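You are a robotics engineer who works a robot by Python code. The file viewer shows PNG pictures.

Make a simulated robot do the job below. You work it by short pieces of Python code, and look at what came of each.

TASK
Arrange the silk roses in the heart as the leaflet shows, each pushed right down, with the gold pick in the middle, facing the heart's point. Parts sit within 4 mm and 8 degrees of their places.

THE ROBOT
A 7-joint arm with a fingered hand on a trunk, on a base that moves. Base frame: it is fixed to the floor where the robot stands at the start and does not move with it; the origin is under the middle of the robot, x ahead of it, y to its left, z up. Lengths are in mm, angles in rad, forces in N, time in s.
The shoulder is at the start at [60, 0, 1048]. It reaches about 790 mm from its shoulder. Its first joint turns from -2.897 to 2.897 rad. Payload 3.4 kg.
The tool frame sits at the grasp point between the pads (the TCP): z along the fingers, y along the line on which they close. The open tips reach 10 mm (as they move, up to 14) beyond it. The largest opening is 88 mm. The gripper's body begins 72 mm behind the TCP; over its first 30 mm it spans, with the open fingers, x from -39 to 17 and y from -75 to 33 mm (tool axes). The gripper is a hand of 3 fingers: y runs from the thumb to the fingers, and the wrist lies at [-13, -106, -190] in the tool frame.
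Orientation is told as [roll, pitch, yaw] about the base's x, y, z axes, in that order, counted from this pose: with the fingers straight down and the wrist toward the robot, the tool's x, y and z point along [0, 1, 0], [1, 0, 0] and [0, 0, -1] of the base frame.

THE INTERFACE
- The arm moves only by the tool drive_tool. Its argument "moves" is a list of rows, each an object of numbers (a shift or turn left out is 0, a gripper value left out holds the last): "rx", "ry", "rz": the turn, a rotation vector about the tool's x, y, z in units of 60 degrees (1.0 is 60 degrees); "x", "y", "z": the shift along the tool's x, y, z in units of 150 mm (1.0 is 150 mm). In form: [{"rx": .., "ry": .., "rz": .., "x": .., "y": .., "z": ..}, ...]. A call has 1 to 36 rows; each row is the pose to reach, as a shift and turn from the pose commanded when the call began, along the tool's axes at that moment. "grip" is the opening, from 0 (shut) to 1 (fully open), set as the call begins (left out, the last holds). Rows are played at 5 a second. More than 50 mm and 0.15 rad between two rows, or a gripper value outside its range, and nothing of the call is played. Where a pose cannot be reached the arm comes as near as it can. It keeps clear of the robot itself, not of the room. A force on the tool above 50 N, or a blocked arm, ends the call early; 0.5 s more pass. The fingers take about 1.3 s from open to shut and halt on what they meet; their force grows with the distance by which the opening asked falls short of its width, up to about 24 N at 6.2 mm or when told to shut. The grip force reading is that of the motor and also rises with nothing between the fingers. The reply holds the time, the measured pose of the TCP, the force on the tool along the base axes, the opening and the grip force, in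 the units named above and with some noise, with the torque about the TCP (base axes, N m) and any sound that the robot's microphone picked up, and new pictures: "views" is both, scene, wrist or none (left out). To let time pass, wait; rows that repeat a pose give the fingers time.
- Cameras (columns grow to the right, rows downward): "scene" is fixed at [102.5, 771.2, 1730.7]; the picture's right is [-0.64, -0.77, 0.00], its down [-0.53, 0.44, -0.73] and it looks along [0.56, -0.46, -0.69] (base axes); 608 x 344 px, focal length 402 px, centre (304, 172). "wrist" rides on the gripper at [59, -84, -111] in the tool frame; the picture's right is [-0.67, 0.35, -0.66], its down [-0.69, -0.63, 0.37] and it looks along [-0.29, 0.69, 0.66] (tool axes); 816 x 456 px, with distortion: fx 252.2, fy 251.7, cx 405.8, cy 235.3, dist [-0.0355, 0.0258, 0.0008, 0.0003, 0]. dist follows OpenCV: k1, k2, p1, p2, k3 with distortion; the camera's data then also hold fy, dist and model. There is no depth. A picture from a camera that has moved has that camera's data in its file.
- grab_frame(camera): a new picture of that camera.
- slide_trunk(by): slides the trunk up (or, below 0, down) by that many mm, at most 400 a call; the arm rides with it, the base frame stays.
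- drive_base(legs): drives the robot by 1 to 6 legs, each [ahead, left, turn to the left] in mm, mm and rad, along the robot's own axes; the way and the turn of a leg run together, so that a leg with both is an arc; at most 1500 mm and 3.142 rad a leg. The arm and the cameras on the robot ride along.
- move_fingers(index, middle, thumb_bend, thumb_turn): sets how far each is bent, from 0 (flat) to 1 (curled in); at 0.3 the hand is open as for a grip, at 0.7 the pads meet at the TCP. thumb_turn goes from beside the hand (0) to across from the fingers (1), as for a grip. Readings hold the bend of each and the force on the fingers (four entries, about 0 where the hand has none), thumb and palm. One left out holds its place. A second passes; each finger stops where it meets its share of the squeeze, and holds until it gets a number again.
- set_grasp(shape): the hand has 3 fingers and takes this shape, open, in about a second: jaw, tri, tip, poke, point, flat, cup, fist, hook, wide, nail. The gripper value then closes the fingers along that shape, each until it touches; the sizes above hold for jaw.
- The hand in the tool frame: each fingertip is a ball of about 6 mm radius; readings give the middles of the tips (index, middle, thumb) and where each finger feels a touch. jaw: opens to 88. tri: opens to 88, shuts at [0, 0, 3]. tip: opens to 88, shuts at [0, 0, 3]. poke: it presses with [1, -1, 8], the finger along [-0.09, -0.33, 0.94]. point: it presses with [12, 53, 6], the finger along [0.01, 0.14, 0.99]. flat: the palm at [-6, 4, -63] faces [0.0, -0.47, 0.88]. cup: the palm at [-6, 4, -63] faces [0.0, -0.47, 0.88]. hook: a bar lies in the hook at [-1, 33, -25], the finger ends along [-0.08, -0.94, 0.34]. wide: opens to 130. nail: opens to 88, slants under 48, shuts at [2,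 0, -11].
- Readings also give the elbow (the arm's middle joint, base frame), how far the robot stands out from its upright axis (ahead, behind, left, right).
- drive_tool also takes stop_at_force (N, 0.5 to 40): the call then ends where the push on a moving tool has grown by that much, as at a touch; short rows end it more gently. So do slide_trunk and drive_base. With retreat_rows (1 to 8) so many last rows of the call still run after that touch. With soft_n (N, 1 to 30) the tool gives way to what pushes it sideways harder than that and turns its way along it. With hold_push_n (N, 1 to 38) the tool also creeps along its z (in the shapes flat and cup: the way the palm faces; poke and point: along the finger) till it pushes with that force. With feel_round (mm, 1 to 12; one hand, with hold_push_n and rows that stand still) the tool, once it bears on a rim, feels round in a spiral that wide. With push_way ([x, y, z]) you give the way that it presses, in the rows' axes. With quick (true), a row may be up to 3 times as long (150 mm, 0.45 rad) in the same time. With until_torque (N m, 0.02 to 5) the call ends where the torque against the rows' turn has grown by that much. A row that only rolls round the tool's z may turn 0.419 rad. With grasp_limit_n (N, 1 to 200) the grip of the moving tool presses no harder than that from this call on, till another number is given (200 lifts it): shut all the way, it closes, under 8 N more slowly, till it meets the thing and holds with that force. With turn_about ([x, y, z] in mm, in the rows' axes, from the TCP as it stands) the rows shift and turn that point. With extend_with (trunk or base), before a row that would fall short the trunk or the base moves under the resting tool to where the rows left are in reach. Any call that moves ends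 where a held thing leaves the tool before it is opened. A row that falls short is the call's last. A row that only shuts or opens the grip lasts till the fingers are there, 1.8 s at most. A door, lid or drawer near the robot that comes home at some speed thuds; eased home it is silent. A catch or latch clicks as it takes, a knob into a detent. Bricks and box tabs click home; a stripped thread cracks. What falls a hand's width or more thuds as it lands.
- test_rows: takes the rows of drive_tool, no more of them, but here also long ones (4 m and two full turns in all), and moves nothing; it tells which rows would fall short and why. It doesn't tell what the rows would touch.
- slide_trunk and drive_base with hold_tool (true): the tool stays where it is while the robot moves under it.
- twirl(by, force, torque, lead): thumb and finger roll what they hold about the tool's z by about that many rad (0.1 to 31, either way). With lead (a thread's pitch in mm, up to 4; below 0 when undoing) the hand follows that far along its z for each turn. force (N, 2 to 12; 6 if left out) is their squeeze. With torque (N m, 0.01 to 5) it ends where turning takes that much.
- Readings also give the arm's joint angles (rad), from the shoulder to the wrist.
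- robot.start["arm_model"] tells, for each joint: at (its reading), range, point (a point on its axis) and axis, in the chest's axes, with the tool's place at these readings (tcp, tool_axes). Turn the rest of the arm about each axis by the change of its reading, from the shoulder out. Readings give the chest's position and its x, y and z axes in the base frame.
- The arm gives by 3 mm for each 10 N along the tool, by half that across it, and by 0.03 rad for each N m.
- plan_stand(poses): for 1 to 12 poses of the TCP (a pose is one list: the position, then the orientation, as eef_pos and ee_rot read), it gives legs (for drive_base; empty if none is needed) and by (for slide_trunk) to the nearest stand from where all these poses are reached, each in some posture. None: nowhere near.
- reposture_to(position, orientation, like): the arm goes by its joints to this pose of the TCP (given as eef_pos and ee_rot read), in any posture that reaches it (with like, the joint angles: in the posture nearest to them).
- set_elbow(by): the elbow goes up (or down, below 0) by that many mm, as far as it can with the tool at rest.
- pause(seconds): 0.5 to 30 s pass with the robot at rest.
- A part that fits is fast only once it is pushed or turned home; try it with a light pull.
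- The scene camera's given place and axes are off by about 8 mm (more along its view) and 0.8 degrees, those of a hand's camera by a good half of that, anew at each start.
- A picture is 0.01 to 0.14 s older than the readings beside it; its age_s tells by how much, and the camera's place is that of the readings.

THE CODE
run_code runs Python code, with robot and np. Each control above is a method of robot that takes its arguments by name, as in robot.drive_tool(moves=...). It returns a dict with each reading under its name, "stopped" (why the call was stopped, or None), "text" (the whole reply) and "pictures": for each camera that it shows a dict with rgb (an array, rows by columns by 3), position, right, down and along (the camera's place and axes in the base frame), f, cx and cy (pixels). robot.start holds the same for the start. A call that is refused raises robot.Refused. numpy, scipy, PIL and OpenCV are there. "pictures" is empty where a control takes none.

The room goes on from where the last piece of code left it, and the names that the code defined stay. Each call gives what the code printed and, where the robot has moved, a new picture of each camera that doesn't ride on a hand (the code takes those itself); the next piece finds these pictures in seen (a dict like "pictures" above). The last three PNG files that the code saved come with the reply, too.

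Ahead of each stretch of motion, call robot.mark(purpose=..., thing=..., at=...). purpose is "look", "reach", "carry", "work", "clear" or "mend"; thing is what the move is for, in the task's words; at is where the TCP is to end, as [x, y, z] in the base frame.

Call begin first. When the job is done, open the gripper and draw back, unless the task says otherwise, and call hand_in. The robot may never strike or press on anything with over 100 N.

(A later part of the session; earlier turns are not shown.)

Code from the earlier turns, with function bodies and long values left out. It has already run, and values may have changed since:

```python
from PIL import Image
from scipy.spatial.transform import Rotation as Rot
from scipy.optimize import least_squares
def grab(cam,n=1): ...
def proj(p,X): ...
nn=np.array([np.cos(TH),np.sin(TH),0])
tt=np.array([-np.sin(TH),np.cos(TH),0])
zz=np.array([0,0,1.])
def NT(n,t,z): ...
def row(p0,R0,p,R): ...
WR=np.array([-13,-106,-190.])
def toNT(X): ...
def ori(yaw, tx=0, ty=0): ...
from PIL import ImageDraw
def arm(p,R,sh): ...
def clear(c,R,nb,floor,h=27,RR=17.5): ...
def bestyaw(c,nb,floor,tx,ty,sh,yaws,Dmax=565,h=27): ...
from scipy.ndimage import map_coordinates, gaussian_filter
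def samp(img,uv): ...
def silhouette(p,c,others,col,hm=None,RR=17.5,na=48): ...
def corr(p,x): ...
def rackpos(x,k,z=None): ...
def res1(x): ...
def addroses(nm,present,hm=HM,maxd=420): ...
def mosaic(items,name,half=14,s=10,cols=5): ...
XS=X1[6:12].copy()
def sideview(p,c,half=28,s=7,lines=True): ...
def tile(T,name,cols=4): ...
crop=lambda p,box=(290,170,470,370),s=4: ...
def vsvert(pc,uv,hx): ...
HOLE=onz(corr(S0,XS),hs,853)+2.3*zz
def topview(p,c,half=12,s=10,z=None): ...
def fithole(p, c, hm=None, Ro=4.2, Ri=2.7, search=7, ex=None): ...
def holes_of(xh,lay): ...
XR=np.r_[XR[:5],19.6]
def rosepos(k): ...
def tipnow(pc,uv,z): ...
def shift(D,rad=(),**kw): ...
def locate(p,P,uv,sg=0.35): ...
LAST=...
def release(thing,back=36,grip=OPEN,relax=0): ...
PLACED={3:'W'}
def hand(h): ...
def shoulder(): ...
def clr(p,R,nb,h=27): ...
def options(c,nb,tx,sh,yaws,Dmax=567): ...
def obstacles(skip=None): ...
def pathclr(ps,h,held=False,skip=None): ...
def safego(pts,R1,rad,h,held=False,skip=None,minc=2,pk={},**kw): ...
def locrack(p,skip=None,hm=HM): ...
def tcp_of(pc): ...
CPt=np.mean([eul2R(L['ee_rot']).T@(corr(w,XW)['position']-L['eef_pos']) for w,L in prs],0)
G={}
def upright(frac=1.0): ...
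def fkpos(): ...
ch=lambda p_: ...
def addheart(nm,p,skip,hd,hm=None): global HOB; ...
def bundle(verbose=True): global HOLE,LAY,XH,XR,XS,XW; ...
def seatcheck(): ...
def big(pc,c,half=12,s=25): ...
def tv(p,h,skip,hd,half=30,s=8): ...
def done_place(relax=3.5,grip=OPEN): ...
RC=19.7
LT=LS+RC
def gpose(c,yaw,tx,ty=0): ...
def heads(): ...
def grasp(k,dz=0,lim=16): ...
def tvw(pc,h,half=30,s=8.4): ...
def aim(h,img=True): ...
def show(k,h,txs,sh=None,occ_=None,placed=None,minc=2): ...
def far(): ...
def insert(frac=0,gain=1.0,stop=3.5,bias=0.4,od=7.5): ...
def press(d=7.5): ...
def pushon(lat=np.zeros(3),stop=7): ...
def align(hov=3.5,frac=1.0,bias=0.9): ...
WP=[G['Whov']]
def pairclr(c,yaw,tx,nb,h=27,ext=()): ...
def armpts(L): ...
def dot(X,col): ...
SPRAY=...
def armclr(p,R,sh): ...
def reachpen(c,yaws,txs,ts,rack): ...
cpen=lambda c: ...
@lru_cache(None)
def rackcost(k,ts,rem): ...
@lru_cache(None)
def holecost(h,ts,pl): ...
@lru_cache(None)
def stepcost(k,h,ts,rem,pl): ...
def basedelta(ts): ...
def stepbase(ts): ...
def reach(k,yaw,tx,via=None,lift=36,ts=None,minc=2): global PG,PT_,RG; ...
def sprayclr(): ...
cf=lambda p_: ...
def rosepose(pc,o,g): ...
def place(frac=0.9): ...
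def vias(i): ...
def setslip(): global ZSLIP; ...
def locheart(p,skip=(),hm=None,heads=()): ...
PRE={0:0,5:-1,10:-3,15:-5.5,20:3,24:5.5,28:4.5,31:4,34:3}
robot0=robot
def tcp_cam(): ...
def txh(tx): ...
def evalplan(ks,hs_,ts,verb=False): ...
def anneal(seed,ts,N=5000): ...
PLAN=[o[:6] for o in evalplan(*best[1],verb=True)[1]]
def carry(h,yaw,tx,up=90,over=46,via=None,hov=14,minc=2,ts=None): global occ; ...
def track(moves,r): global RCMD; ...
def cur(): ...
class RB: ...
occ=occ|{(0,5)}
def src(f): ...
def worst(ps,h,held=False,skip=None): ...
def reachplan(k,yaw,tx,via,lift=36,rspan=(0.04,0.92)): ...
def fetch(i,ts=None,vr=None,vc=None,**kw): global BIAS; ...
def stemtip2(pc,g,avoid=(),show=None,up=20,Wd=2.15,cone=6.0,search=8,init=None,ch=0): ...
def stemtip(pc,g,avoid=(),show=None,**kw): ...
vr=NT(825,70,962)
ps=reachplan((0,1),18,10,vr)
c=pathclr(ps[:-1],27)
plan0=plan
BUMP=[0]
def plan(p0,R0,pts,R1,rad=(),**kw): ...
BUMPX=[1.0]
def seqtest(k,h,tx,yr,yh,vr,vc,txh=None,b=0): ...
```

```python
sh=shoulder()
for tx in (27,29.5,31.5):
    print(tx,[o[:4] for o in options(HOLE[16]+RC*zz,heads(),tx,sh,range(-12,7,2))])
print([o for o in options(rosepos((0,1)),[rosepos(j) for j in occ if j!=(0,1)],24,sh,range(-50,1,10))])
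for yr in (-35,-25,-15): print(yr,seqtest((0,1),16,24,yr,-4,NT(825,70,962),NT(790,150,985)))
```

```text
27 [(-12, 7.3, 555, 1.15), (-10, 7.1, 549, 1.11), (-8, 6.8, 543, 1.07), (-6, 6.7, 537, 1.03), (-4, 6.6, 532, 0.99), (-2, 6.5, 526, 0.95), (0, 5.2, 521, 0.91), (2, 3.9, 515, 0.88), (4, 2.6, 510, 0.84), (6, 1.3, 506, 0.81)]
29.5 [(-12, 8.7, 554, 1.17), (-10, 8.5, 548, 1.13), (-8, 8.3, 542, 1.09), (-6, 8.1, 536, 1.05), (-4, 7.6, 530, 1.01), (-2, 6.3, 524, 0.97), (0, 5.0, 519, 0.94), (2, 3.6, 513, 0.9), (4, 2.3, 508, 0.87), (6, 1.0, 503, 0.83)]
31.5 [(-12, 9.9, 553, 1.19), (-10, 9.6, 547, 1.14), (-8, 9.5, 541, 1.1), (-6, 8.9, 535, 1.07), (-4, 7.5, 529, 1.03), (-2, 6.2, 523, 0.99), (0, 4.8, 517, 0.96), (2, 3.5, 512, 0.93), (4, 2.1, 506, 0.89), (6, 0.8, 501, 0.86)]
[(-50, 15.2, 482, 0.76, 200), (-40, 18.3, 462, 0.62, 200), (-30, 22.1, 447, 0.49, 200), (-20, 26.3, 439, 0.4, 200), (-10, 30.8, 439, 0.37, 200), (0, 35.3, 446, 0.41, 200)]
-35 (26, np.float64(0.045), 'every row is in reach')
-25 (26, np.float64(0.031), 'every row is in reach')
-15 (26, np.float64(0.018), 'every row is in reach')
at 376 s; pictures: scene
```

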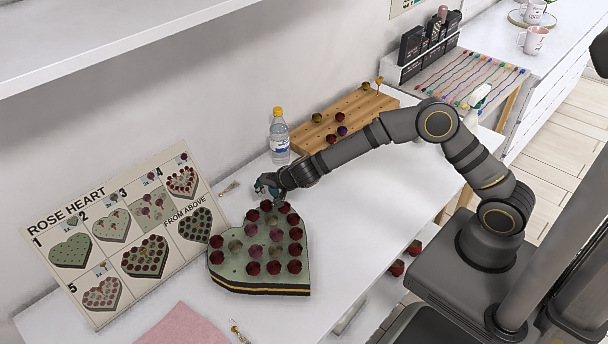

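```python
robot=RB(robot0); BUMP[0]=0
PLAN[6]=((0,1),16,0,24,-17,-7)
vr=NT(820,70,962); ps=reachplan((0,1),-17,24,vr); c=pathclr(ps[:-1],27); print(c); assert c[0][0]>9
fetch(6,vr=vr,vc=NT(780,170,985))
```

```text
((16.6, 0.0), 270, 462)
rows 13 clear ((16.6, 0.0), 270, 462)
t 379.4 stop None | NT [ 865.6 -101.9  892.2] rot [-0.001, -0.421, -0.169] F [0.0, 0.2, 0.9] M [0.01, -0.02, 0.01] w 41.5 gf 0.0 [0.1, 0.0, 0.0, 0.0, 0.1, 0.1]
   q [0.49, 0.72, 0.42, 1.74, 0.59, -0.44, -0.72]
   loc [-0.6 -0.2  0.  -0.2 -0.8  0. ] 0.26 19 tcp err cam [ 1.2  0.3 -0.5] read [-0.3  0.6 -0.4] fk [ 0.8 -1.   0.4] rot [-1.9  0.4 -3.2] elbow [ 454.9  -80.7 1225.2] spray 250
t 380.7 stop None | NT [ 878.8 -105.5  860.8] rot [-0.001, -0.421, -0.169] F [0.7, -0.3, 0.6] M [-0.01, 0.02, 0.0] w 41.5 gf 0.0 [0.0, 0.0, 0.1, 0.0, 0.0, 0.0]
t 382.0 stop None | NT [ 879.  -105.8  861.1] rot [-0.001, -0.423, -0.169] F [0.5, -1.0, 0.0] M [-0.03, -0.04, -0.02] w 29.0 gf 15.8 [9.1, 5.0, 0.0, 0.0, 13.9, 0.0]
   tips [[5.0, 21.6, 3.4], [-9.4, 20.1, 2.8], [0.2, -21.6, 1.3]]
   loc [-0.7 -0.1  1.1 -0.8 -0.6  0.3] 0.21 21 c0 [-1.3 -1.3  3.5] cam z loc/read 927.6 927.2 927.4 927.4
rows 23 clear ((25.5, 0.0), 267, 538)
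t 387.5 stop None | NT [716.3 466.2 924. ] rot [0.0, -0.514, 0.002] F [-0.4, -0.2, -0.7] M [0.0, 0.03, -0.02] w 27.9 gf 15.7 [8.4, 4.5, 0.0, 0.0, 13.4, 0.1]
   q [-0.8, 1.14, 0.59, 0.96, 1.34, -1.3, -1.25]
   centre(tool) [0.9 0.2 2.7] at grasp [-1.3 -1.3  3.5] yc -0.2 lean fwd/left [-1.9  1. ] res [1.3 2.  0.5 0.3]
   heart loc [ 0.  -0.3  0.1  0.2  0.   0. ] [16] 0.02 cam z loc/read 978.8 979.0 
   fit [-0.51, -3.39, -0.01] res 1.1 | tip-hole [ 1.   3.2 15.3] | hole seen [0.1 0.1 0. ]
at 388 s; pictures: scene, a.png
```

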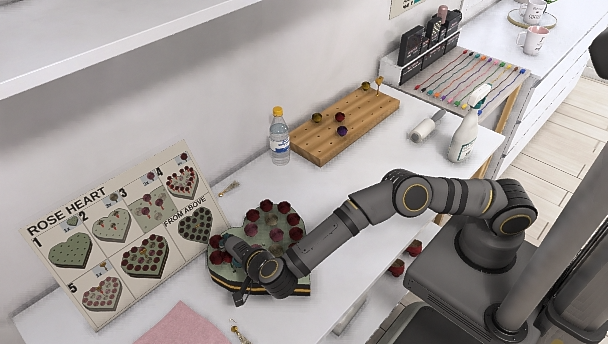

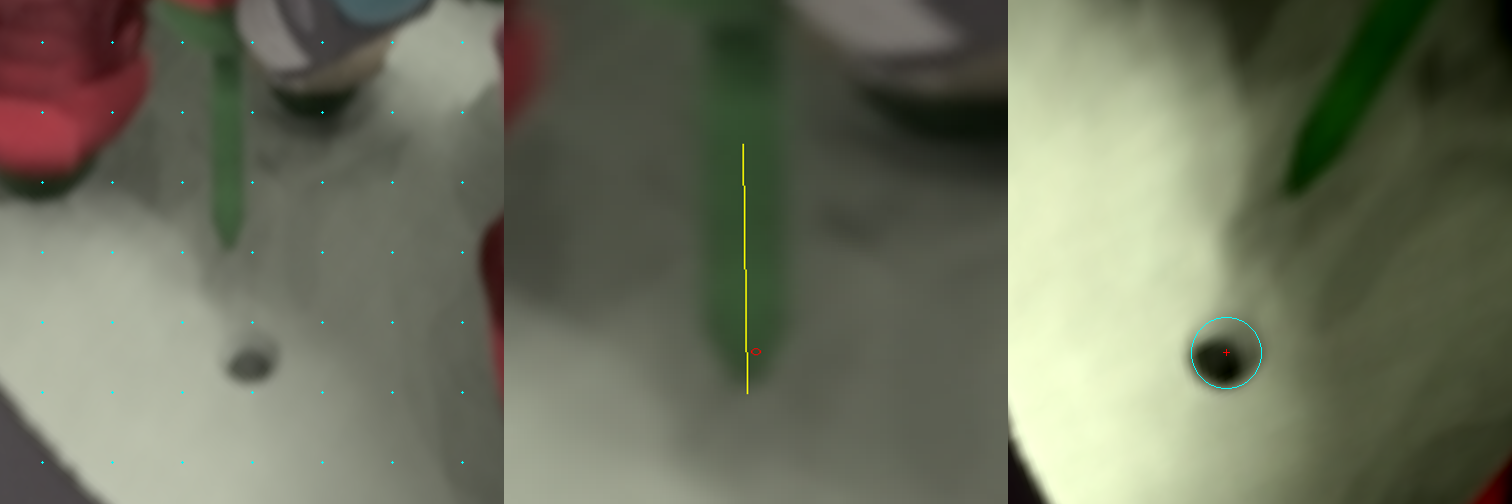

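```python
robot=RB(robot0); align(frac=0.8,bias=0.4,hov=4.5)
```

```text
clearance at seat 8.1 open 7.9 D 539
t 388.7 stop None | NT [714.6 461.7 913. ] rot [-0.011, -0.54, 0.007] F [-0.5, 0.3, -0.6] M [-0.01, -0.01, -0.02] w 27.9 gf 16.1 [8.5, 4.5, 0.0, 0.0, 13.3, 0.1]
   centre(tool) [1.  0.2 2.7] at grasp [-1.3 -1.3  3.5] yc -0.2 lean fwd/left [0.2 0.5] res [1.4 2.1 0.5 0.3]
   heart loc [ 0.7 -0.6  0.4  0.4  0.4 -0. ] [16] 0.06 cam z loc/read 964.1 964.1 
   fit [0.0, 0.38, -0.02] res 0.8 | tip-hole [ 1.1 -1.7  4.7] | hole seen [-0.1  0.   0. ]
at 389 s; pictures: scene, a.png
```

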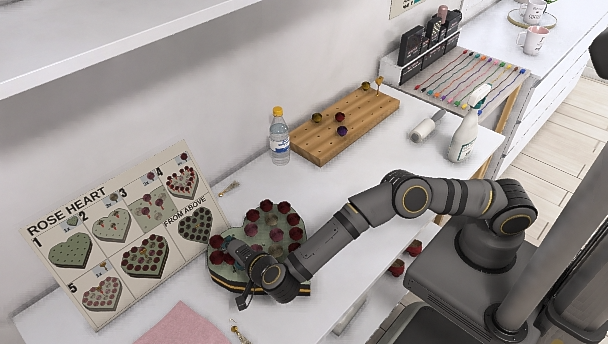

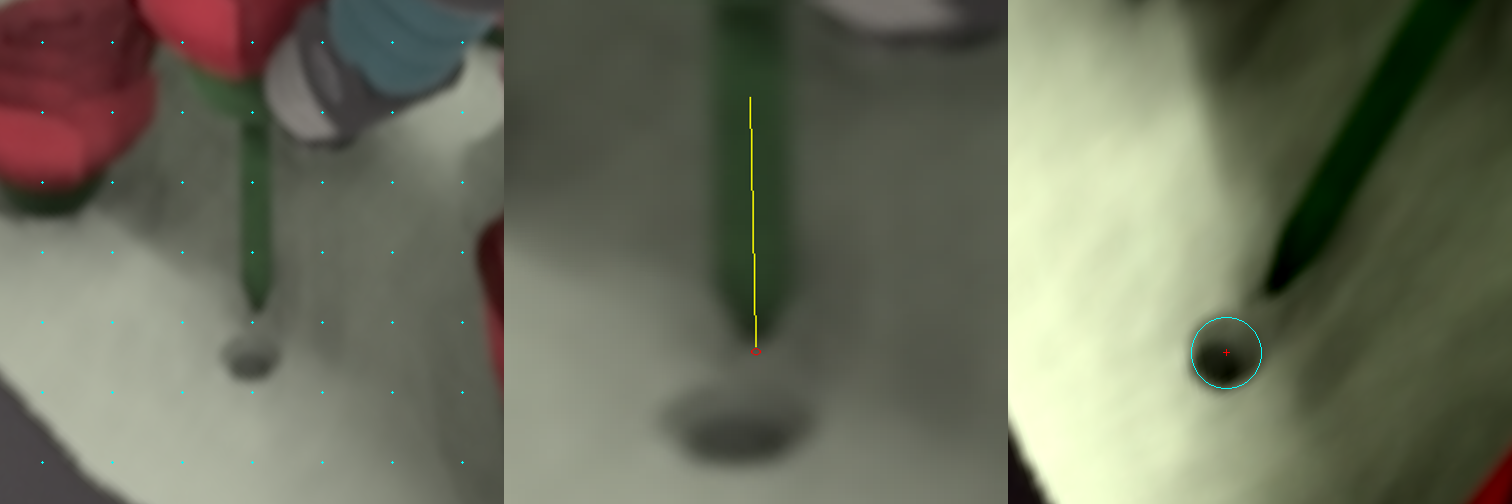

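```python
robot=RB(robot0); insert(frac=0.3,gain=0.85,stop=6.5,bias=0.5,od=6.8)
sh=shoulder()
for tx in (7,10.2,12): print(tx,[o[:4] for o in options(HOLE[5]+RC*zz,heads()+[HOLE[16]+RC*zz],tx,sh,range(0,16,3))])
```

```text
t 390.7 stop None | NT [713.3 464.5 884.6] rot [-0.011, -0.54, 0.007] F [-0.4, -0.2, -0.3] M [-0.02, 0.04, 0.0] w 27.9 gf 15.6 [8.5, 4.9, 0.0, 0.0, 13.9, 0.1]
   seat: camera vs expected 6.4 (reading 7.0) [0. 0. 0. 0. 0. 0.] 0
   rigid tip-hole [ -1.5   0.8 -24.4]
t 391.6 stop None | NT [713.6 463.1 877.2] rot [-0.01, -0.546, 0.002] F [-1.1, 0.3, 9.6] M [-0.02, -0.07, 0.02] w 27.9 gf 16.0 [11.9, 7.2, 0.0, 0.0, 13.4, 0.0]
   touch [[5.1, 17.7, 3.8], [-8.1, 16.7, 3.7], [1.0, -16.5, 1.8]]
   seat: camera vs expected -2.2 (reading -1.1) [0. 0. 0. 0. 0. 0.] 0
7 [(0, 7.1, 554, 0.77), (3, 8.5, 550, 0.71), (6, 9.9, 546, 0.66), (9, 8.7, 543, 0.61), (12, 7.2, 540, 0.56), (15, 5.8, 538, 0.52)]
10.2 [(0, 6.2, 547, 0.72), (3, 7.7, 542, 0.67), (6, 9.2, 538, 0.61), (9, 8.0, 535, 0.56), (12, 6.5, 532, 0.5), (15, 5.0, 529, 0.45)]
12 [(0, 5.7, 543, 0.71), (3, 7.3, 538, 0.65), (6, 8.8, 534, 0.59), (9, 7.6, 530, 0.53), (12, 6.1, 527, 0.48), (15, 4.5, 524, 0.43)]
at 392 s; pictures: scene, b.png
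```

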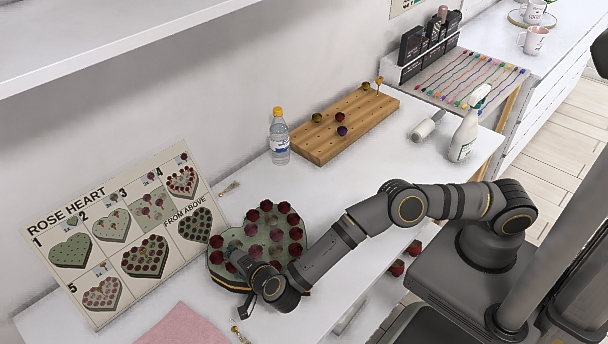

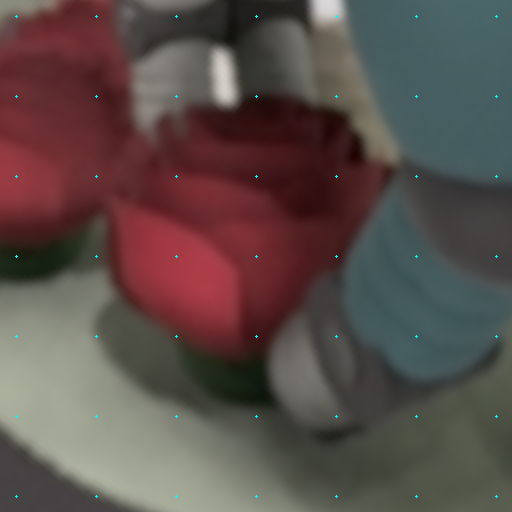

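```python
robot=RB(robot0); done_place(relax=3.8,grip=0.43)
PLAN[7]=((1,3),5,0,15,-34,6)
vr,vc=vias(7); ps=reachplan((1,3),-34,15,vr); c=pathclr(ps[:-1],27); print(c); assert c[0][0]>6
fetch(7)
W13=[G['Whov'],G['pcpre'],G['pc']]
```

```text
t 393.1 stop None | NT [694.  465.5 905.7] rot [-0.011, -0.541, 0.007] F [0.7, -0.9, 0.6] M [0.02, 0.0, 0.0] w 38.4 gf 0.1 [0.0, 0.1, 0.0, 0.1, 0.0, 0.1]
   after [0. 0. 0. 0. 0. 0.] 0 0.0
((10.7, 1.3), 231, 542)
rows 21 clear ((10.7, 1.3), 231, 542)
t 398.4 stop None | NT [ 934.2 -221.   892.4] rot [-0.002, -0.264, -0.468] F [1.0, -0.2, 0.7] M [-0.01, 0.04, 0.02] w 40.6 gf 0.2 [0.1, 0.0, 0.1, 0.0, 0.0, 0.0]
   q [0.48, 1.11, 0.44, 0.91, 1.85, -0.51, -2.02]
   loc [-0.4 -0.4  1.3 -0.9  0.4  1.5] 0.92 27 tcp err cam [ 3.2  1.5 -1.1] read [ 1.3  1.2 -0.9] fk [ 2.5  1.7 -0.6] rot [-2.8 -1.2 -0.2] elbow [ 504.1 -104.  1137.2] spray 210
t 399.7 stop None | NT [ 937.9 -227.7  861.6] rot [-0.004, -0.264, -0.466] F [0.5, 0.4, -0.6] M [-0.01, 0.04, 0.02] w 40.6 gf 0.0 [0.0, 0.1, 0.0, 0.1, 0.0, 0.1]
t 400.7 stop None | NT [ 937.6 -227.6  861.4] rot [-0.002, -0.264, -0.468] F [-1.8, 0.7, -0.5] M [0.02, 0.02, 0.05] w 31.2 gf 11.7 [5.2, 2.0, 0.0, 0.0, 8.7, 0.0]
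   tips [[4.2, 20.9, 3.0], [-8.3, 19.7, 3.1], [-0.8, -22.4, 1.9]]
   loc [-0.9 -1.6  1.4 -0.6  0.8  0.5] 1.51 23 c0 [-0.8 -1.9  4.4] cam z loc/read 946.8 946.6 946.3 946.2
rows 24 clear ((23.9, 19.7), 224, 548)
t 406.8 stop None | NT [807.8 393.9 924.9] rot [-0.002, -0.178, 0.226] F [0.0, 0.1, -0.4] M [0.0, 0.0, 0.01] w 27.1 gf 15.8 [9.6, 4.3, 0.0, 0.0, 13.9, 0.0]
   q [-0.42, 1.08, 0.7, 0.94, 1.69, -0.9, -1.85]
   centre(tool) [ 0.2 -0.4  3. ] at grasp [-0.8 -1.9  4.4] yc -0.7 lean fwd/left [-1.9  1.5] res [0.7 1.  0.4 0.1]
   heart loc [-1.9  0.7 -0.4 -0.4 -0.6  0.1] [5] 0.09 cam z loc/read 1017.3 1018.9 
   fit [-4.18, 4.08, -0.0] res 1.4 | tip-hole [ 0.4  1.5 13.6] | hole seen [ 0.1 -0.1  0. ]
at 407 s; pictures: scene, b.png, a.png
```

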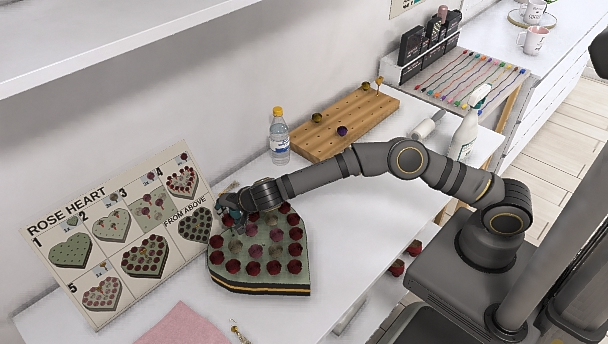

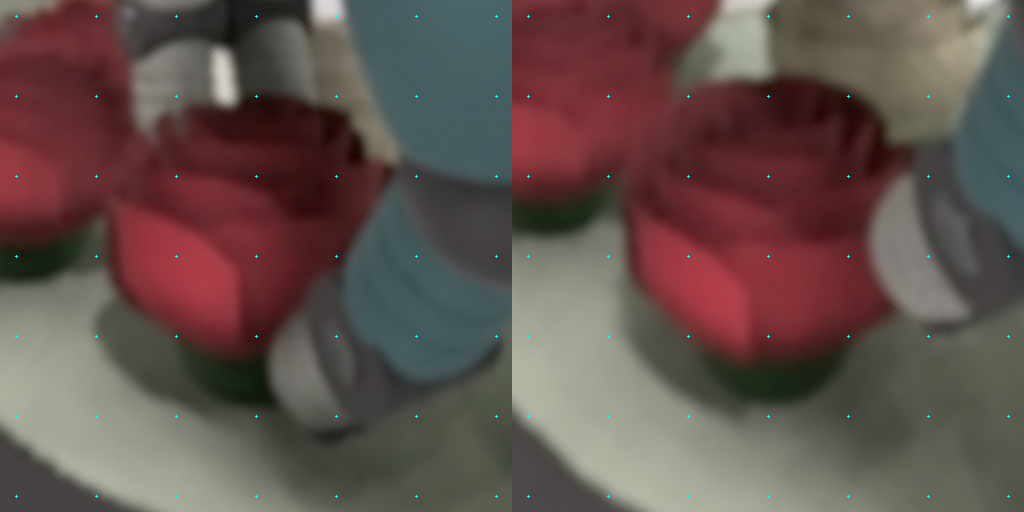

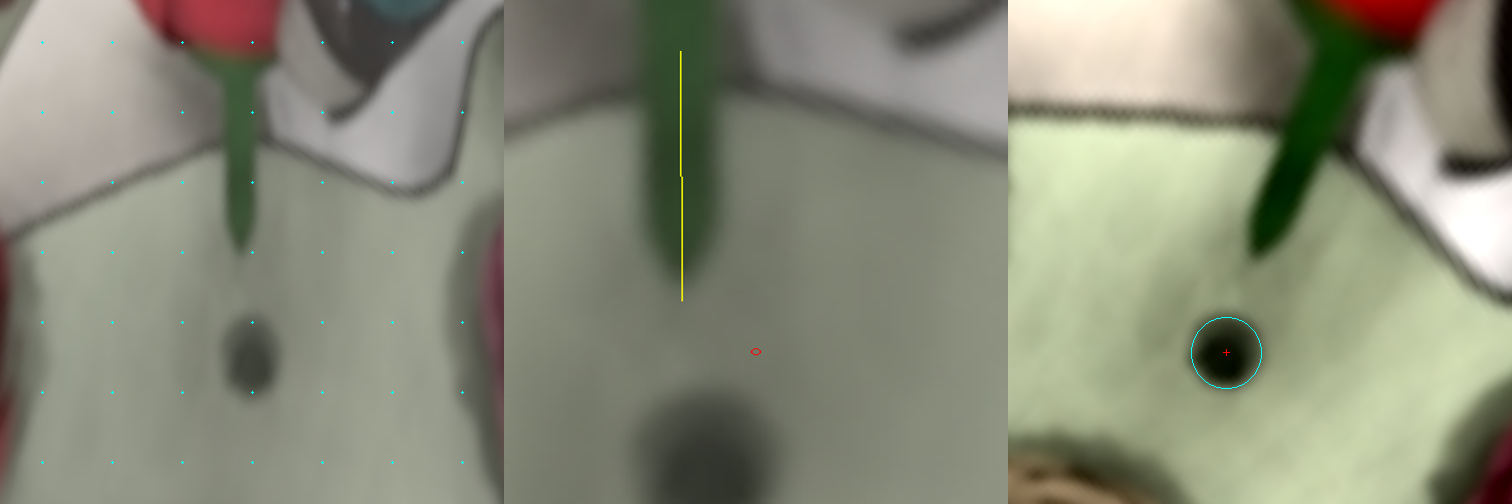

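```python
robot=RB(robot0); align(frac=0.8,bias=0.2,hov=5.5)
```

```text
clearance at seat 9.9 open 8.9 D 535
t 407.9 stop None | NT [805.4 393.  917.3] rot [-0.021, -0.205, 0.23] F [0.0, -0.2, 0.3] M [0.03, 0.01, -0.03] w 27.1 gf 16.0 [9.5, 4.4, 0.1, 0.0, 13.7, 0.1]
   centre(tool) [ 0.5 -0.4  3.1] at grasp [-0.8 -1.9  4.4] yc -0.8 lean fwd/left [-0.4  1.1] res [0.9 1.3 0.5 0.1]
   heart loc [-0.9  0.1 -0.2 -0.1 -0.4  0.1] [5] 0.06 cam z loc/read 1005.5 1007.4 
   fit [0.05, 0.04, -0.02] res 1.0 | tip-hole [-0.1 -0.6  5.8] | hole seen [ 0.1 -0.1  0. ]
at 408 s; pictures: scene, a.png
```

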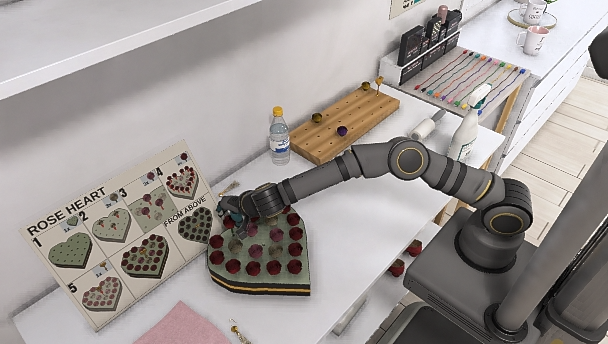

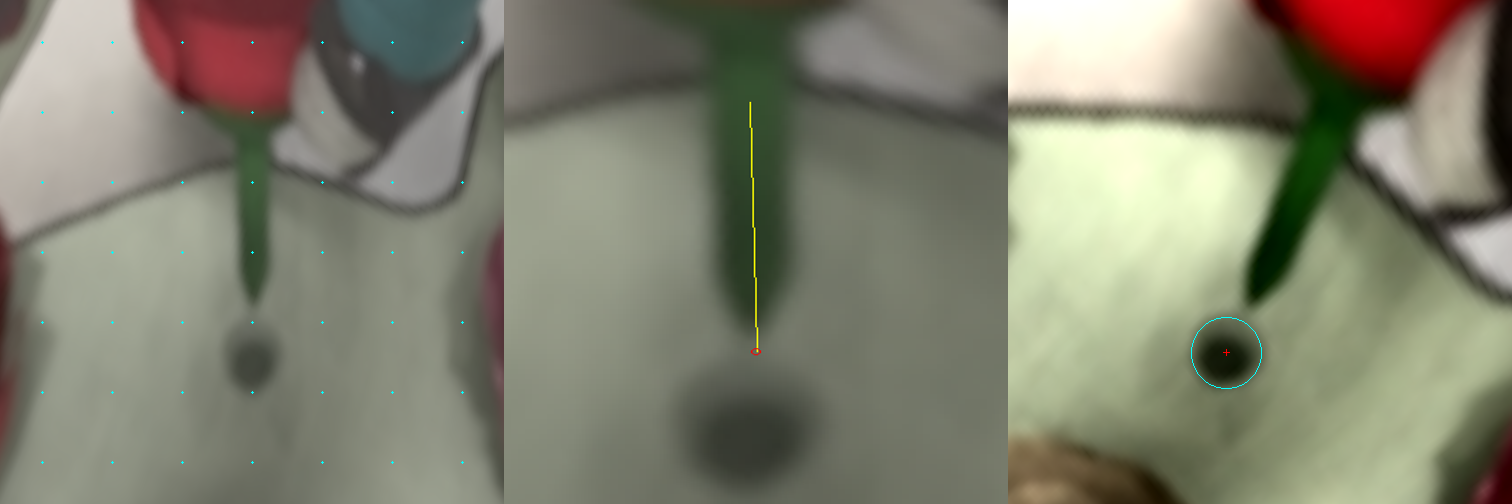

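```python
robot=RB(robot0); insert(frac=0.3,gain=0.85,stop=6.5,bias=0.5,od=6.8)
```

```text
t 410.1 stop None | NT [806.4 394.5 886. ] rot [-0.021, -0.203, 0.232] F [-0.3, -1.6, -0.6] M [0.0, 0.02, 0.0] w 27.1 gf 16.1 [9.5, 4.4, 0.1, 0.0, 14.0, 0.0]
   seat: camera vs expected 6.9 (reading 7.6) [0. 0. 0. 0. 0. 0.] 0
   rigid tip-hole [  1.3   0.9 -24.3]
t 411.2 stop None | NT [805.8 394.3 877. ] rot [-0.02, -0.207, 0.229] F [-0.1, -0.9, 9.0] M [-0.01, 0.01, -0.03] w 27.8 gf 15.5 [10.3, 5.5, 0.0, 0.1, 15.1, 0.1]
   touch [[5.1, 16.4, 3.0], [-9.0, 14.4, 3.6], [0.1, -18.1, 2.9]]
   seat: camera vs expected -2.1 (reading -1.7) [0. 0. 0. 0. 0. 0.] 0
at 411 s; pictures: scene, b.png
```

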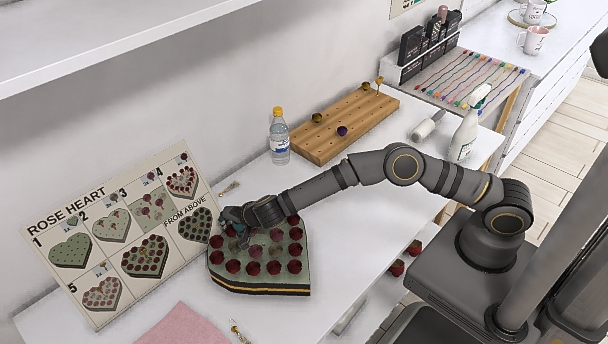

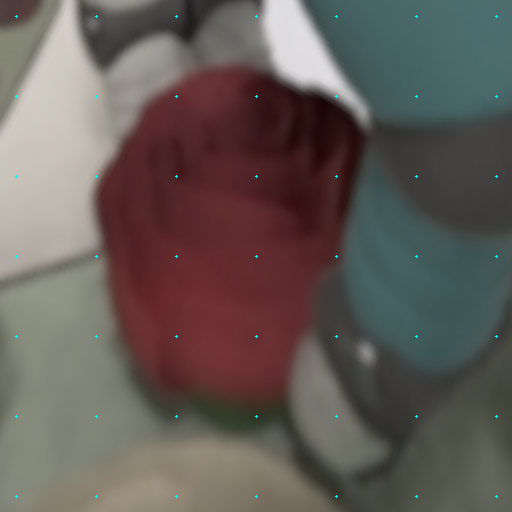

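```python
robot=RB(robot0); done_place(relax=3.8,grip=0.43)
print(len(PLACED),len(WP),[type(w) for w in WP][:3])
PK=rackpos(XR,(1,7)); print(toNT(PK))
ims=[]
for w in list(WP)+W13:
    q=w if isinstance(w,dict) else w[0]
    v=PK+60*zz-q['position']; uv=proj(q,[PK+60*zz])[0]
    print(toNT(q['position']),round(np.linalg.norm(v)),'az',round(np.degrees(np.arctan2(v@tt,v@nn))),uv)
    ims.append(sideview(q,PK+45*zz,55,4))
tile(ims[:4],'a.png'); tile(ims[4:8],'c.png') if len(ims)>4 else None
```

```text
t 412.8 stop None | NT [798.2 394.3 911.6] rot [-0.02, -0.203, 0.231] F [-0.3, 0.9, 0.2] M [-0.02, -0.01, 0.0] w 38.0 gf 0.1 [0.0, 0.0, 0.1, 0.0, 0.0, 0.1]
   after [0. 0. 0. 0. 0. 0.] 0 0.0
19 8 [<class 'dict'>, <class 'dict'>, <class 'dict'>]
[ 939.6 -467.3  837.3]
[ 833.5 -326.6  960.2] 187 az -53 [371.3 194.4]
[ 842.5 -338.8  931.2] 165 az -53 [396.5 170.5]
[ 894.9 -230.5  949.9] 247 az -79 [522.3 377. ]
[ 897.5 -286.8  942.4] 191 az -77 [494.5 365.5]
[ 908.4 -294.2  914.2] 177 az -80 [541.9 357. ]
[ 826.2 -286.   974.1] 227 az -58 [432.9 213.5]
[ 832.7 -291.2  945.9] 212 az -59 [459.  199.1]
[ 826.  -235.9  987.1] 273 az -64 [473.2 237.2]
[ 877.2 -109.4  977.5] 372 az -80 [528.2 306.8]
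[ 882.  -116.1  946.8] 359 az -81 [553.2 300.8]
[ 882.5 -116.1  946.6] 359 az -81 [553.5 300.8]
at 413 s; pictures: scene, b.png, a.png, c.png
```

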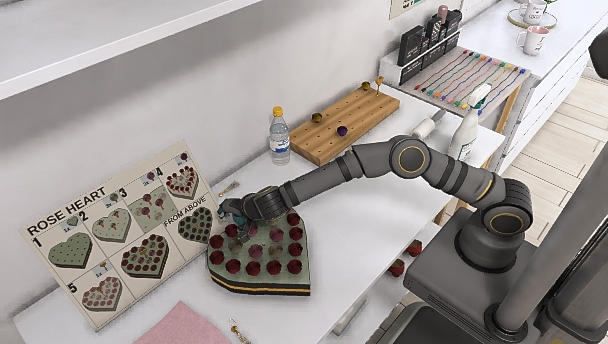

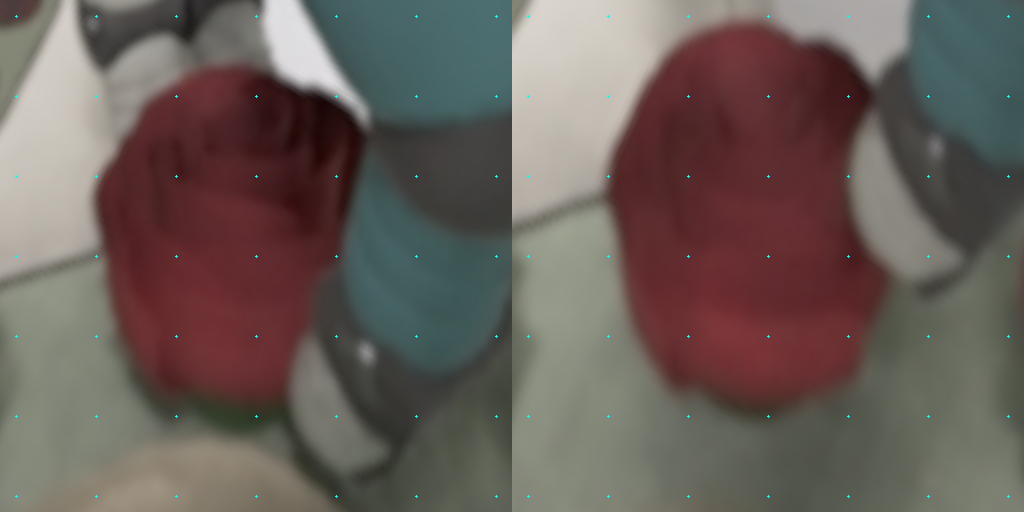

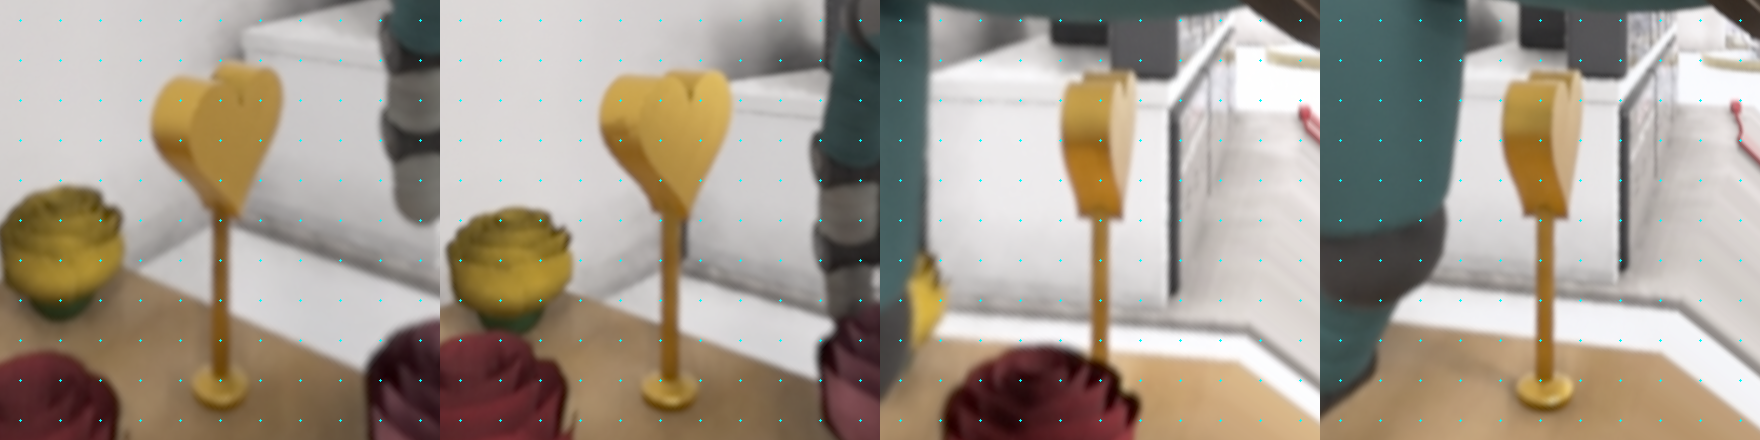

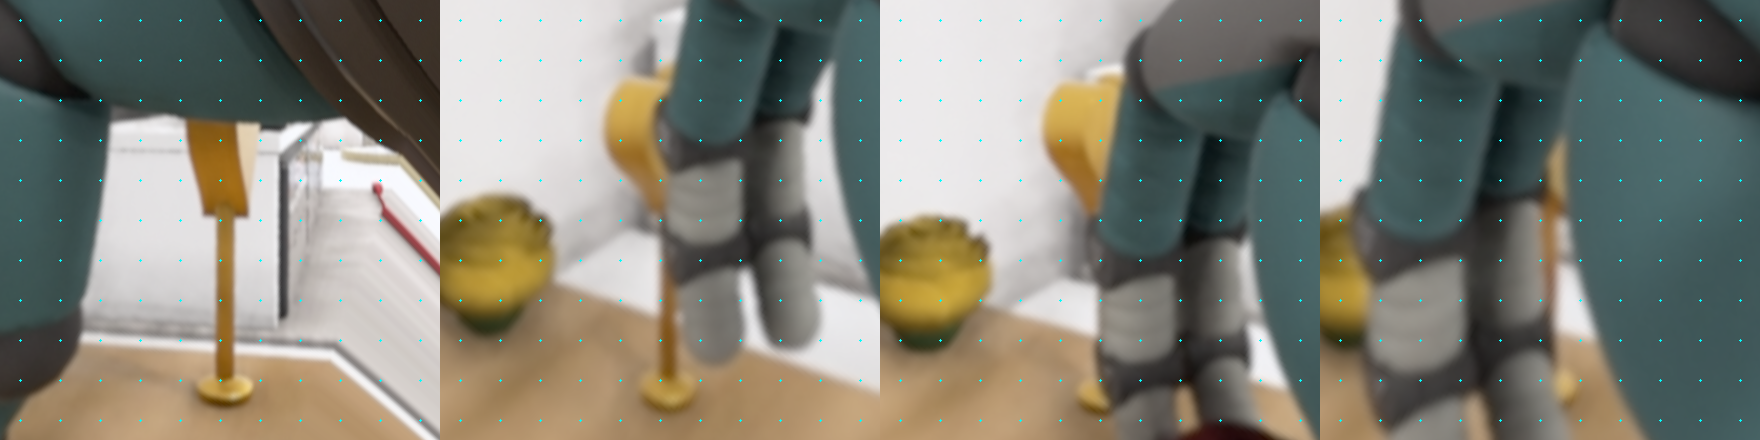

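```python
import cv2
tq=np.linspace(0,2*np.pi,72,endpoint=False)
HX=np.sin(tq)**3; HY=(13*np.cos(tq)-5*np.cos(2*tq)-2*np.cos(3*tq)-np.cos(4*tq)); HY=(HY-HY.min())/(HY.max()-HY.min())
def pickpts(P,Rp,W,Hh,T,z0):
    # Rp columns: normal, width dir, up
    return [P+np.outer(HX*W/2,Rp[:,1])+np.outer(z0+HY*Hh,Rp[:,2])+s*T/2*Rp[:,0] for s in (-1,1)]
def Ryaw(a): 
    n_=np.cos(a)*nn+np.sin(a)*tt; return np.c_[n_,np.cross(zz,n_),zz]
def plane(q,c,half,s):
    v=c-q['position']; v/=np.linalg.norm(v); h=np.cross(v,zz); h/=np.linalg.norm(h); u=np.cross(h,v)
    g=(np.arange(int(2*half*s))+0.5)/s-half
    X=c+g[None,:,None]*h-g[:,None,None]*u
    I=samp(q['rgb'],proj(q,X).reshape(len(g),len(g),2))
    def topx(P):
        d=P-q['position']; d=d*(((c-q['position'])@v)/(d@v))[:,None]+q['position']-c
        return np.c_[(d@h+half)*s-0.5,(half-d@u)*s-0.5]
    return I,topx
def goldmask(I): return np.clip(((I[...,0]-I[...,2])-12)/ 50,0,1)
def render(topx,F,shape,extra=()):
    M=np.zeros(shape,np.uint8); a,b=[(topx(f)*16).round().astype(np.int32) for f in F]
    cv2.fillPoly(M,[a],255,shift=4); cv2.fillPoly(M,[b],255,shift=4)
    for i in range(len(a)):
        j=(i+1)%len(a); cv2.fillConvexPoly(M,np.array([a[i],a[j],b[j],b[i]]),255,shift=4)
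    for e in extra: cv2.fillConvexPoly(M,cv2.convexHull((topx(e)*16).round().astype(np.int32)),255,shift=4)
    return M/255.
def cyl(P,Rp,r,z0,z1,r1=None):
    c=np.outer(np.cos(tq[::4]),Rp[:,0])+np.outer(np.sin(tq[::4]),Rp[:,1])
    return np.r_[P+r*c+z0*Rp[:,2],P+(r if r1 is None else r1)*c+z1*Rp[:,2]]
VP=[plane(q,PK+62*zz,26,8) for q in WP[:4]]
def resid(x,ret=False):
    out=[]; ims=[]
    for i,(I,topx) in enumerate(VP):
        Rp=Ryaw(x[0]); F=pickpts(PK,Rp,x[1],x[2],x[3],x[4]); sh=x[5+2*i:7+2*i]*8
        tp=lambda P:topx(P)+sh
        M=gaussian_filter(render(tp,F,I.shape[:2],[cyl(PK,Rp,2,20,50)]),5)
        g=goldmask(I); out.append((M-g)[:330:3,::3].ravel())
        if ret:
            im=Image.fromarray(I.clip(0,255).astype(np.uint8)); d=ImageDraw.Draw(im)
            for f in F: p=tp(f); d.line([tuple(v) for v in np.r_[p,p[:1]]],fill='blue')
            ims.append(im)
    return ims if ret else np.r_[np.concatenate(out),x[5:]*0.5]
x0=np.r_[0,38,35,11,46,np.zeros(8)]; st=np.r_[0.01,[0.3]*12]
s=least_squares(resid,x0,x_scale=st,jac=lambda x:np.stack([(resid(x+e)-resid(x-e))/(2*e.sum()) for e in np.diag(st)],1),max_nfev=15)
print(np.degrees(s.x[0]),s.x[1:],s.cost); XP=s.x.copy(); tile(resid(s.x,True),'a.png')
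```

```text
0.49792956733006216 [40.6 36.1 11.8 46.1  0.5 -0.3  2.9 -0.   0.1  1.2  1.4  0.9] 39.41938955456763
at 413 s; pictures: a.png
```

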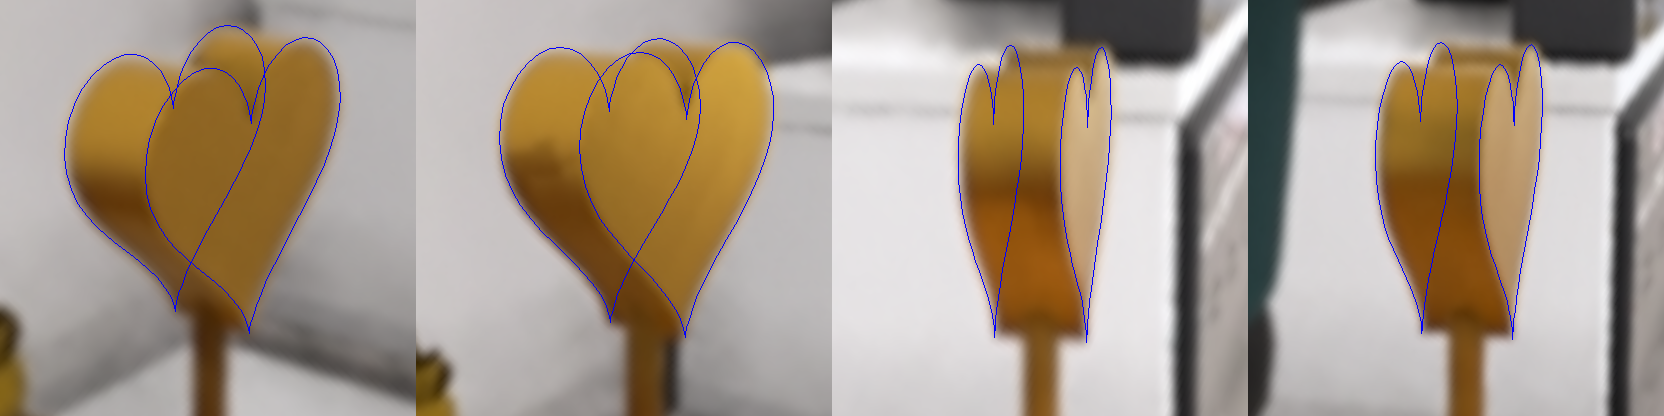

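```python
print([k for k in LAST.keys()]); print(LAST['text'][:1500])
print(toNT(SPRAY[:,:3]),SPRAY[:,3]); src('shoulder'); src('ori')
CP=PK+66*zz
for tx in (0,4,7):
  for ty in (0,15,-15):
    R=ori(0,tx,ty); p=CP-R@np.array([-1,0,3.]); w=toNT(p+R@WR)
    out=[]
    for dz in (0,80,120,160):
        for ts in range(-150,-481,-10):
            sh=NT(278.5,ts,1047+dz); D=max(arm(p,R,sh)[0],arm(p+45*zz,R,sh)[0])
            if D<564: out.append((dz,ts,round(armclr(p,R,sh)),round(arm(p,R,sh)[1],2))); break
    print(tx,ty,w,out)
```

```text
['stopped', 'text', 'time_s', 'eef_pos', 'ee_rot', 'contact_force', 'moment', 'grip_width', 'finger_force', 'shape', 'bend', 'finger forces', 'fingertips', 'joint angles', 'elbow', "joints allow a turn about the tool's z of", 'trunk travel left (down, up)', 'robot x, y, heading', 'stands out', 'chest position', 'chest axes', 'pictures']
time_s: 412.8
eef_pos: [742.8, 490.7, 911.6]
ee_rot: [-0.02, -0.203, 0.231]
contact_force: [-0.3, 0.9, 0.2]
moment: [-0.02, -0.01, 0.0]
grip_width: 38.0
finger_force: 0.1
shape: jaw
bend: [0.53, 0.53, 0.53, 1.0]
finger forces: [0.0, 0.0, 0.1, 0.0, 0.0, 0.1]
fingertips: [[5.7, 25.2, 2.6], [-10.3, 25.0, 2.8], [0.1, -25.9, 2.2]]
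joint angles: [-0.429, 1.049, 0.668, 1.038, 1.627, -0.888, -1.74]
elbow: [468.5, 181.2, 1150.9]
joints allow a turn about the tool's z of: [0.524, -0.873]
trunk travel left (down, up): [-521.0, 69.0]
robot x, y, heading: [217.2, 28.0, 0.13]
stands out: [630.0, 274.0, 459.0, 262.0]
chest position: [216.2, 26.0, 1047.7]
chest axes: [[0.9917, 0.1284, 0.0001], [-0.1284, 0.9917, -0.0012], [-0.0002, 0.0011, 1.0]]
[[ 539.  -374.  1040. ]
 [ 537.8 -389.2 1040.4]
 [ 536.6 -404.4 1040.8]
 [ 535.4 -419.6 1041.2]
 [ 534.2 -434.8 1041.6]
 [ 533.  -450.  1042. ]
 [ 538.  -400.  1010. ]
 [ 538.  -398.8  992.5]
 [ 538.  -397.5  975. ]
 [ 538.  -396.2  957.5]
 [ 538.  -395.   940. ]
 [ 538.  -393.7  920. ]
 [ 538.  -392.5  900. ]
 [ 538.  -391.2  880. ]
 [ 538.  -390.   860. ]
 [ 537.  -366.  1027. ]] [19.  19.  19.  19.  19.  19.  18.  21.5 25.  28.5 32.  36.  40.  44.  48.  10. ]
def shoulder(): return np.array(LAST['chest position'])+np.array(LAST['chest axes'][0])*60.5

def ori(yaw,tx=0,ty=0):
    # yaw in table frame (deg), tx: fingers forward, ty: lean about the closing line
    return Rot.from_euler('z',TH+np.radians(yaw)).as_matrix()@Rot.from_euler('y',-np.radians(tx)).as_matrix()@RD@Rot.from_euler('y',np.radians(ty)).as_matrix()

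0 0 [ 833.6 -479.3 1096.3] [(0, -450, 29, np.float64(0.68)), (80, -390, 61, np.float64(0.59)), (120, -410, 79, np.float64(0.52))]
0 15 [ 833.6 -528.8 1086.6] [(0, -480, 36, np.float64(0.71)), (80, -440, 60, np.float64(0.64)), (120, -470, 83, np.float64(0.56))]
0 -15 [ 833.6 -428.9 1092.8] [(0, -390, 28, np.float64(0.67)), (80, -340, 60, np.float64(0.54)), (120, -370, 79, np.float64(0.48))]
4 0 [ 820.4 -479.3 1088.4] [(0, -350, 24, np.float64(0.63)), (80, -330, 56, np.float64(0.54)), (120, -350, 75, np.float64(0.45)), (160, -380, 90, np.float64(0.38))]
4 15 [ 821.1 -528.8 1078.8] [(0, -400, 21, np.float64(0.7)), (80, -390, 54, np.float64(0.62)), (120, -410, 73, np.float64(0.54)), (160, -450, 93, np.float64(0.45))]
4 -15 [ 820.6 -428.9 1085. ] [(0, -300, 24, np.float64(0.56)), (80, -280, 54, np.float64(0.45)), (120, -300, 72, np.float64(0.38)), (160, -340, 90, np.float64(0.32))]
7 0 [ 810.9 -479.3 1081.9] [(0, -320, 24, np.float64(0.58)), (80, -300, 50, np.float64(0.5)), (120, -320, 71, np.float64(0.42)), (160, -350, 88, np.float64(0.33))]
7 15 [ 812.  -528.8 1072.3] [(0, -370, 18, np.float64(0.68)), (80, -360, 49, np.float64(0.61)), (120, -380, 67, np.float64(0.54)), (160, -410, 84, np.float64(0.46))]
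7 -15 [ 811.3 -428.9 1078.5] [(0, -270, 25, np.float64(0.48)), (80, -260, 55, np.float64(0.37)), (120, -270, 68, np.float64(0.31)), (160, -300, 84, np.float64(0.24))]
at 413 s; pictures: none, as the robot has not moved
```

```python
S=grab('scene',4); Sc=corr(S,XS); k=3
im=Image.fromarray(S['rgb'].clip(0,255).astype(np.uint8)).resize((608*k,344*k),Image.BICUBIC); d=ImageDraw.Draw(im)
def L(P,c): 
    uv=(proj(Sc,np.array(P))+0.5)*k; d.line([tuple(u) for u in uv],fill=c,width=1)
for t in range(-900,301,100):
    L([NT(n,t,0) for n in (200,400,600)],'red'); u=(proj(Sc,[NT(400,t,0)])[0]+0.5)*k; d.text(tuple(u),str(t),fill='blue')
for n in (300,400,500): L([NT(n,t,0) for t in (-900,300)],'red')
L([NT(457,t,800) for t in (-700,600)],'green')
im.crop((900,0,1824,1032)).save('a.png')
```

```text
at 413 s; pictures: a.png
```

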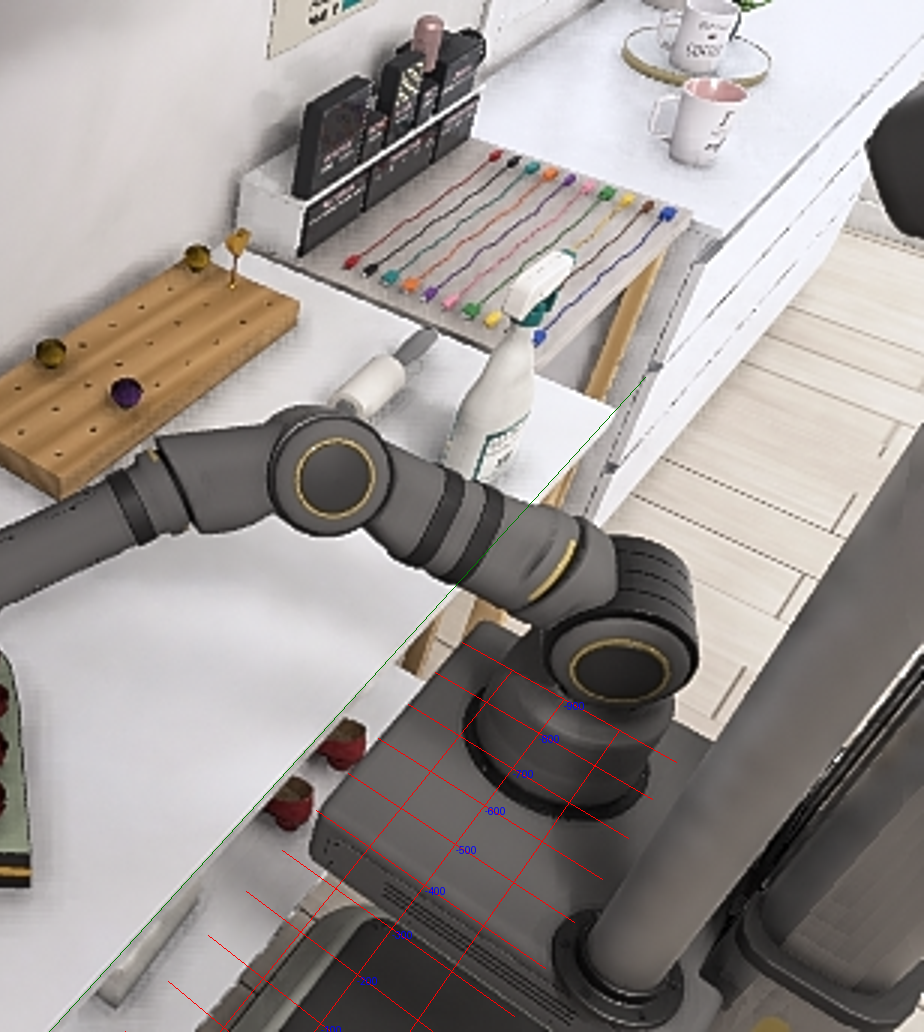

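```python
GCP=np.array([-1,-0.6,2.8]); ZG=65.
print({h:toNT(HOLE[h]-HOLE[11])[:2].round().tolist() for h in PLACED if np.linalg.norm(HOLE[h]-HOLE[11])<70})
def vis(cam,P):
    d=cam-P; d/=np.linalg.norm(d); v=np.array(heads())-P; return (np.linalg.norm(v-np.outer(v@d,d),axis=1)-17.5).min()
for tx in (0,3,5):
  for ty in (-8,0,8):
    R=ori(-1.1,tx,ty); out=[]
    for hv in (14,4):
        p=HOLE[11]+(ZG+31+hv)*zz-R@GCP; out.append(round(vis(p+R@CPt,HOLE[11]),1))
    R=ori(0.5,tx,ty); p=PK+ZG*zz-R@GCP
    for ts in range(-200,-481,-5):
        sh=NT(278.5,ts,1047.7+60); D=max(arm(p,R,sh)[0],arm(p+55*zz,R,sh)[0])
        if D<562: out+=[ts,round(armclr(p,R,sh)),round(arm(p,R,sh)[1],2)]; break
    print(tx,ty,out)
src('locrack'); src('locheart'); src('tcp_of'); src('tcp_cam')
```

```text
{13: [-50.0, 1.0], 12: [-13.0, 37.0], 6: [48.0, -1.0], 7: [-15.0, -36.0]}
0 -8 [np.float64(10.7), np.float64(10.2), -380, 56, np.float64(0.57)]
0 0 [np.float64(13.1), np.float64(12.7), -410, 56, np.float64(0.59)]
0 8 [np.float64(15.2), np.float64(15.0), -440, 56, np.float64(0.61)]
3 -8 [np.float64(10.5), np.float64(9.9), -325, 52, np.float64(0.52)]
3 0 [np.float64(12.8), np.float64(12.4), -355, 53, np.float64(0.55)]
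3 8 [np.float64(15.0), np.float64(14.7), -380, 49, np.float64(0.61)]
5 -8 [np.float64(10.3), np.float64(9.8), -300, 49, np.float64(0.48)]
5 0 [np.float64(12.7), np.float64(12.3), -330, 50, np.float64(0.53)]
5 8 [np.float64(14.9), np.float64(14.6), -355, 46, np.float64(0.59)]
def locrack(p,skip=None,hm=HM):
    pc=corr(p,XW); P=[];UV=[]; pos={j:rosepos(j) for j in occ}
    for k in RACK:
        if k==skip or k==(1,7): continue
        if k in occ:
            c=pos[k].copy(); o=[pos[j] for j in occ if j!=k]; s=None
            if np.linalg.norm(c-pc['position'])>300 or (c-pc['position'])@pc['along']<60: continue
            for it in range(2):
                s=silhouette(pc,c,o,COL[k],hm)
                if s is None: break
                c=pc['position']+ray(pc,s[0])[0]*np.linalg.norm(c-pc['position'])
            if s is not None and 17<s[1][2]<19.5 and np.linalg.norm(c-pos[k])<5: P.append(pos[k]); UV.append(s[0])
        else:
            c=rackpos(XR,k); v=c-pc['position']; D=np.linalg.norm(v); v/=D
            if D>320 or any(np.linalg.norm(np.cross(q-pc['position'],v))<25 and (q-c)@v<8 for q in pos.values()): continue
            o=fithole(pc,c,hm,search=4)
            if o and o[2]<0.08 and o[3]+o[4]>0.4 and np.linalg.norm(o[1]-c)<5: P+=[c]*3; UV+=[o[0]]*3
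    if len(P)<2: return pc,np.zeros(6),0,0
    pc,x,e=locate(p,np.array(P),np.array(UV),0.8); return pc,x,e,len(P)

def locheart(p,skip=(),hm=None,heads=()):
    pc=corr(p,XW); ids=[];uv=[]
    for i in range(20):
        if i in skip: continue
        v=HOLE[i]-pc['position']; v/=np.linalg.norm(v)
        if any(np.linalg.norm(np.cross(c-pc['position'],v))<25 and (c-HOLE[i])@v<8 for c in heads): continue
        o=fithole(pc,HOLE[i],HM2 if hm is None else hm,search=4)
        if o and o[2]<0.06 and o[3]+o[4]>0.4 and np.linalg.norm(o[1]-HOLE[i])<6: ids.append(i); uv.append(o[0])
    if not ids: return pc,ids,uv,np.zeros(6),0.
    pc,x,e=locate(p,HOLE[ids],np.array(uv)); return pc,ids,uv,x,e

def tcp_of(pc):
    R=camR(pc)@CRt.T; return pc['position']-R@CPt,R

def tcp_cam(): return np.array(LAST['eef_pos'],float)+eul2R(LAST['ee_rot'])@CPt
at 413 s; pictures: none, as the robot has not moved
```

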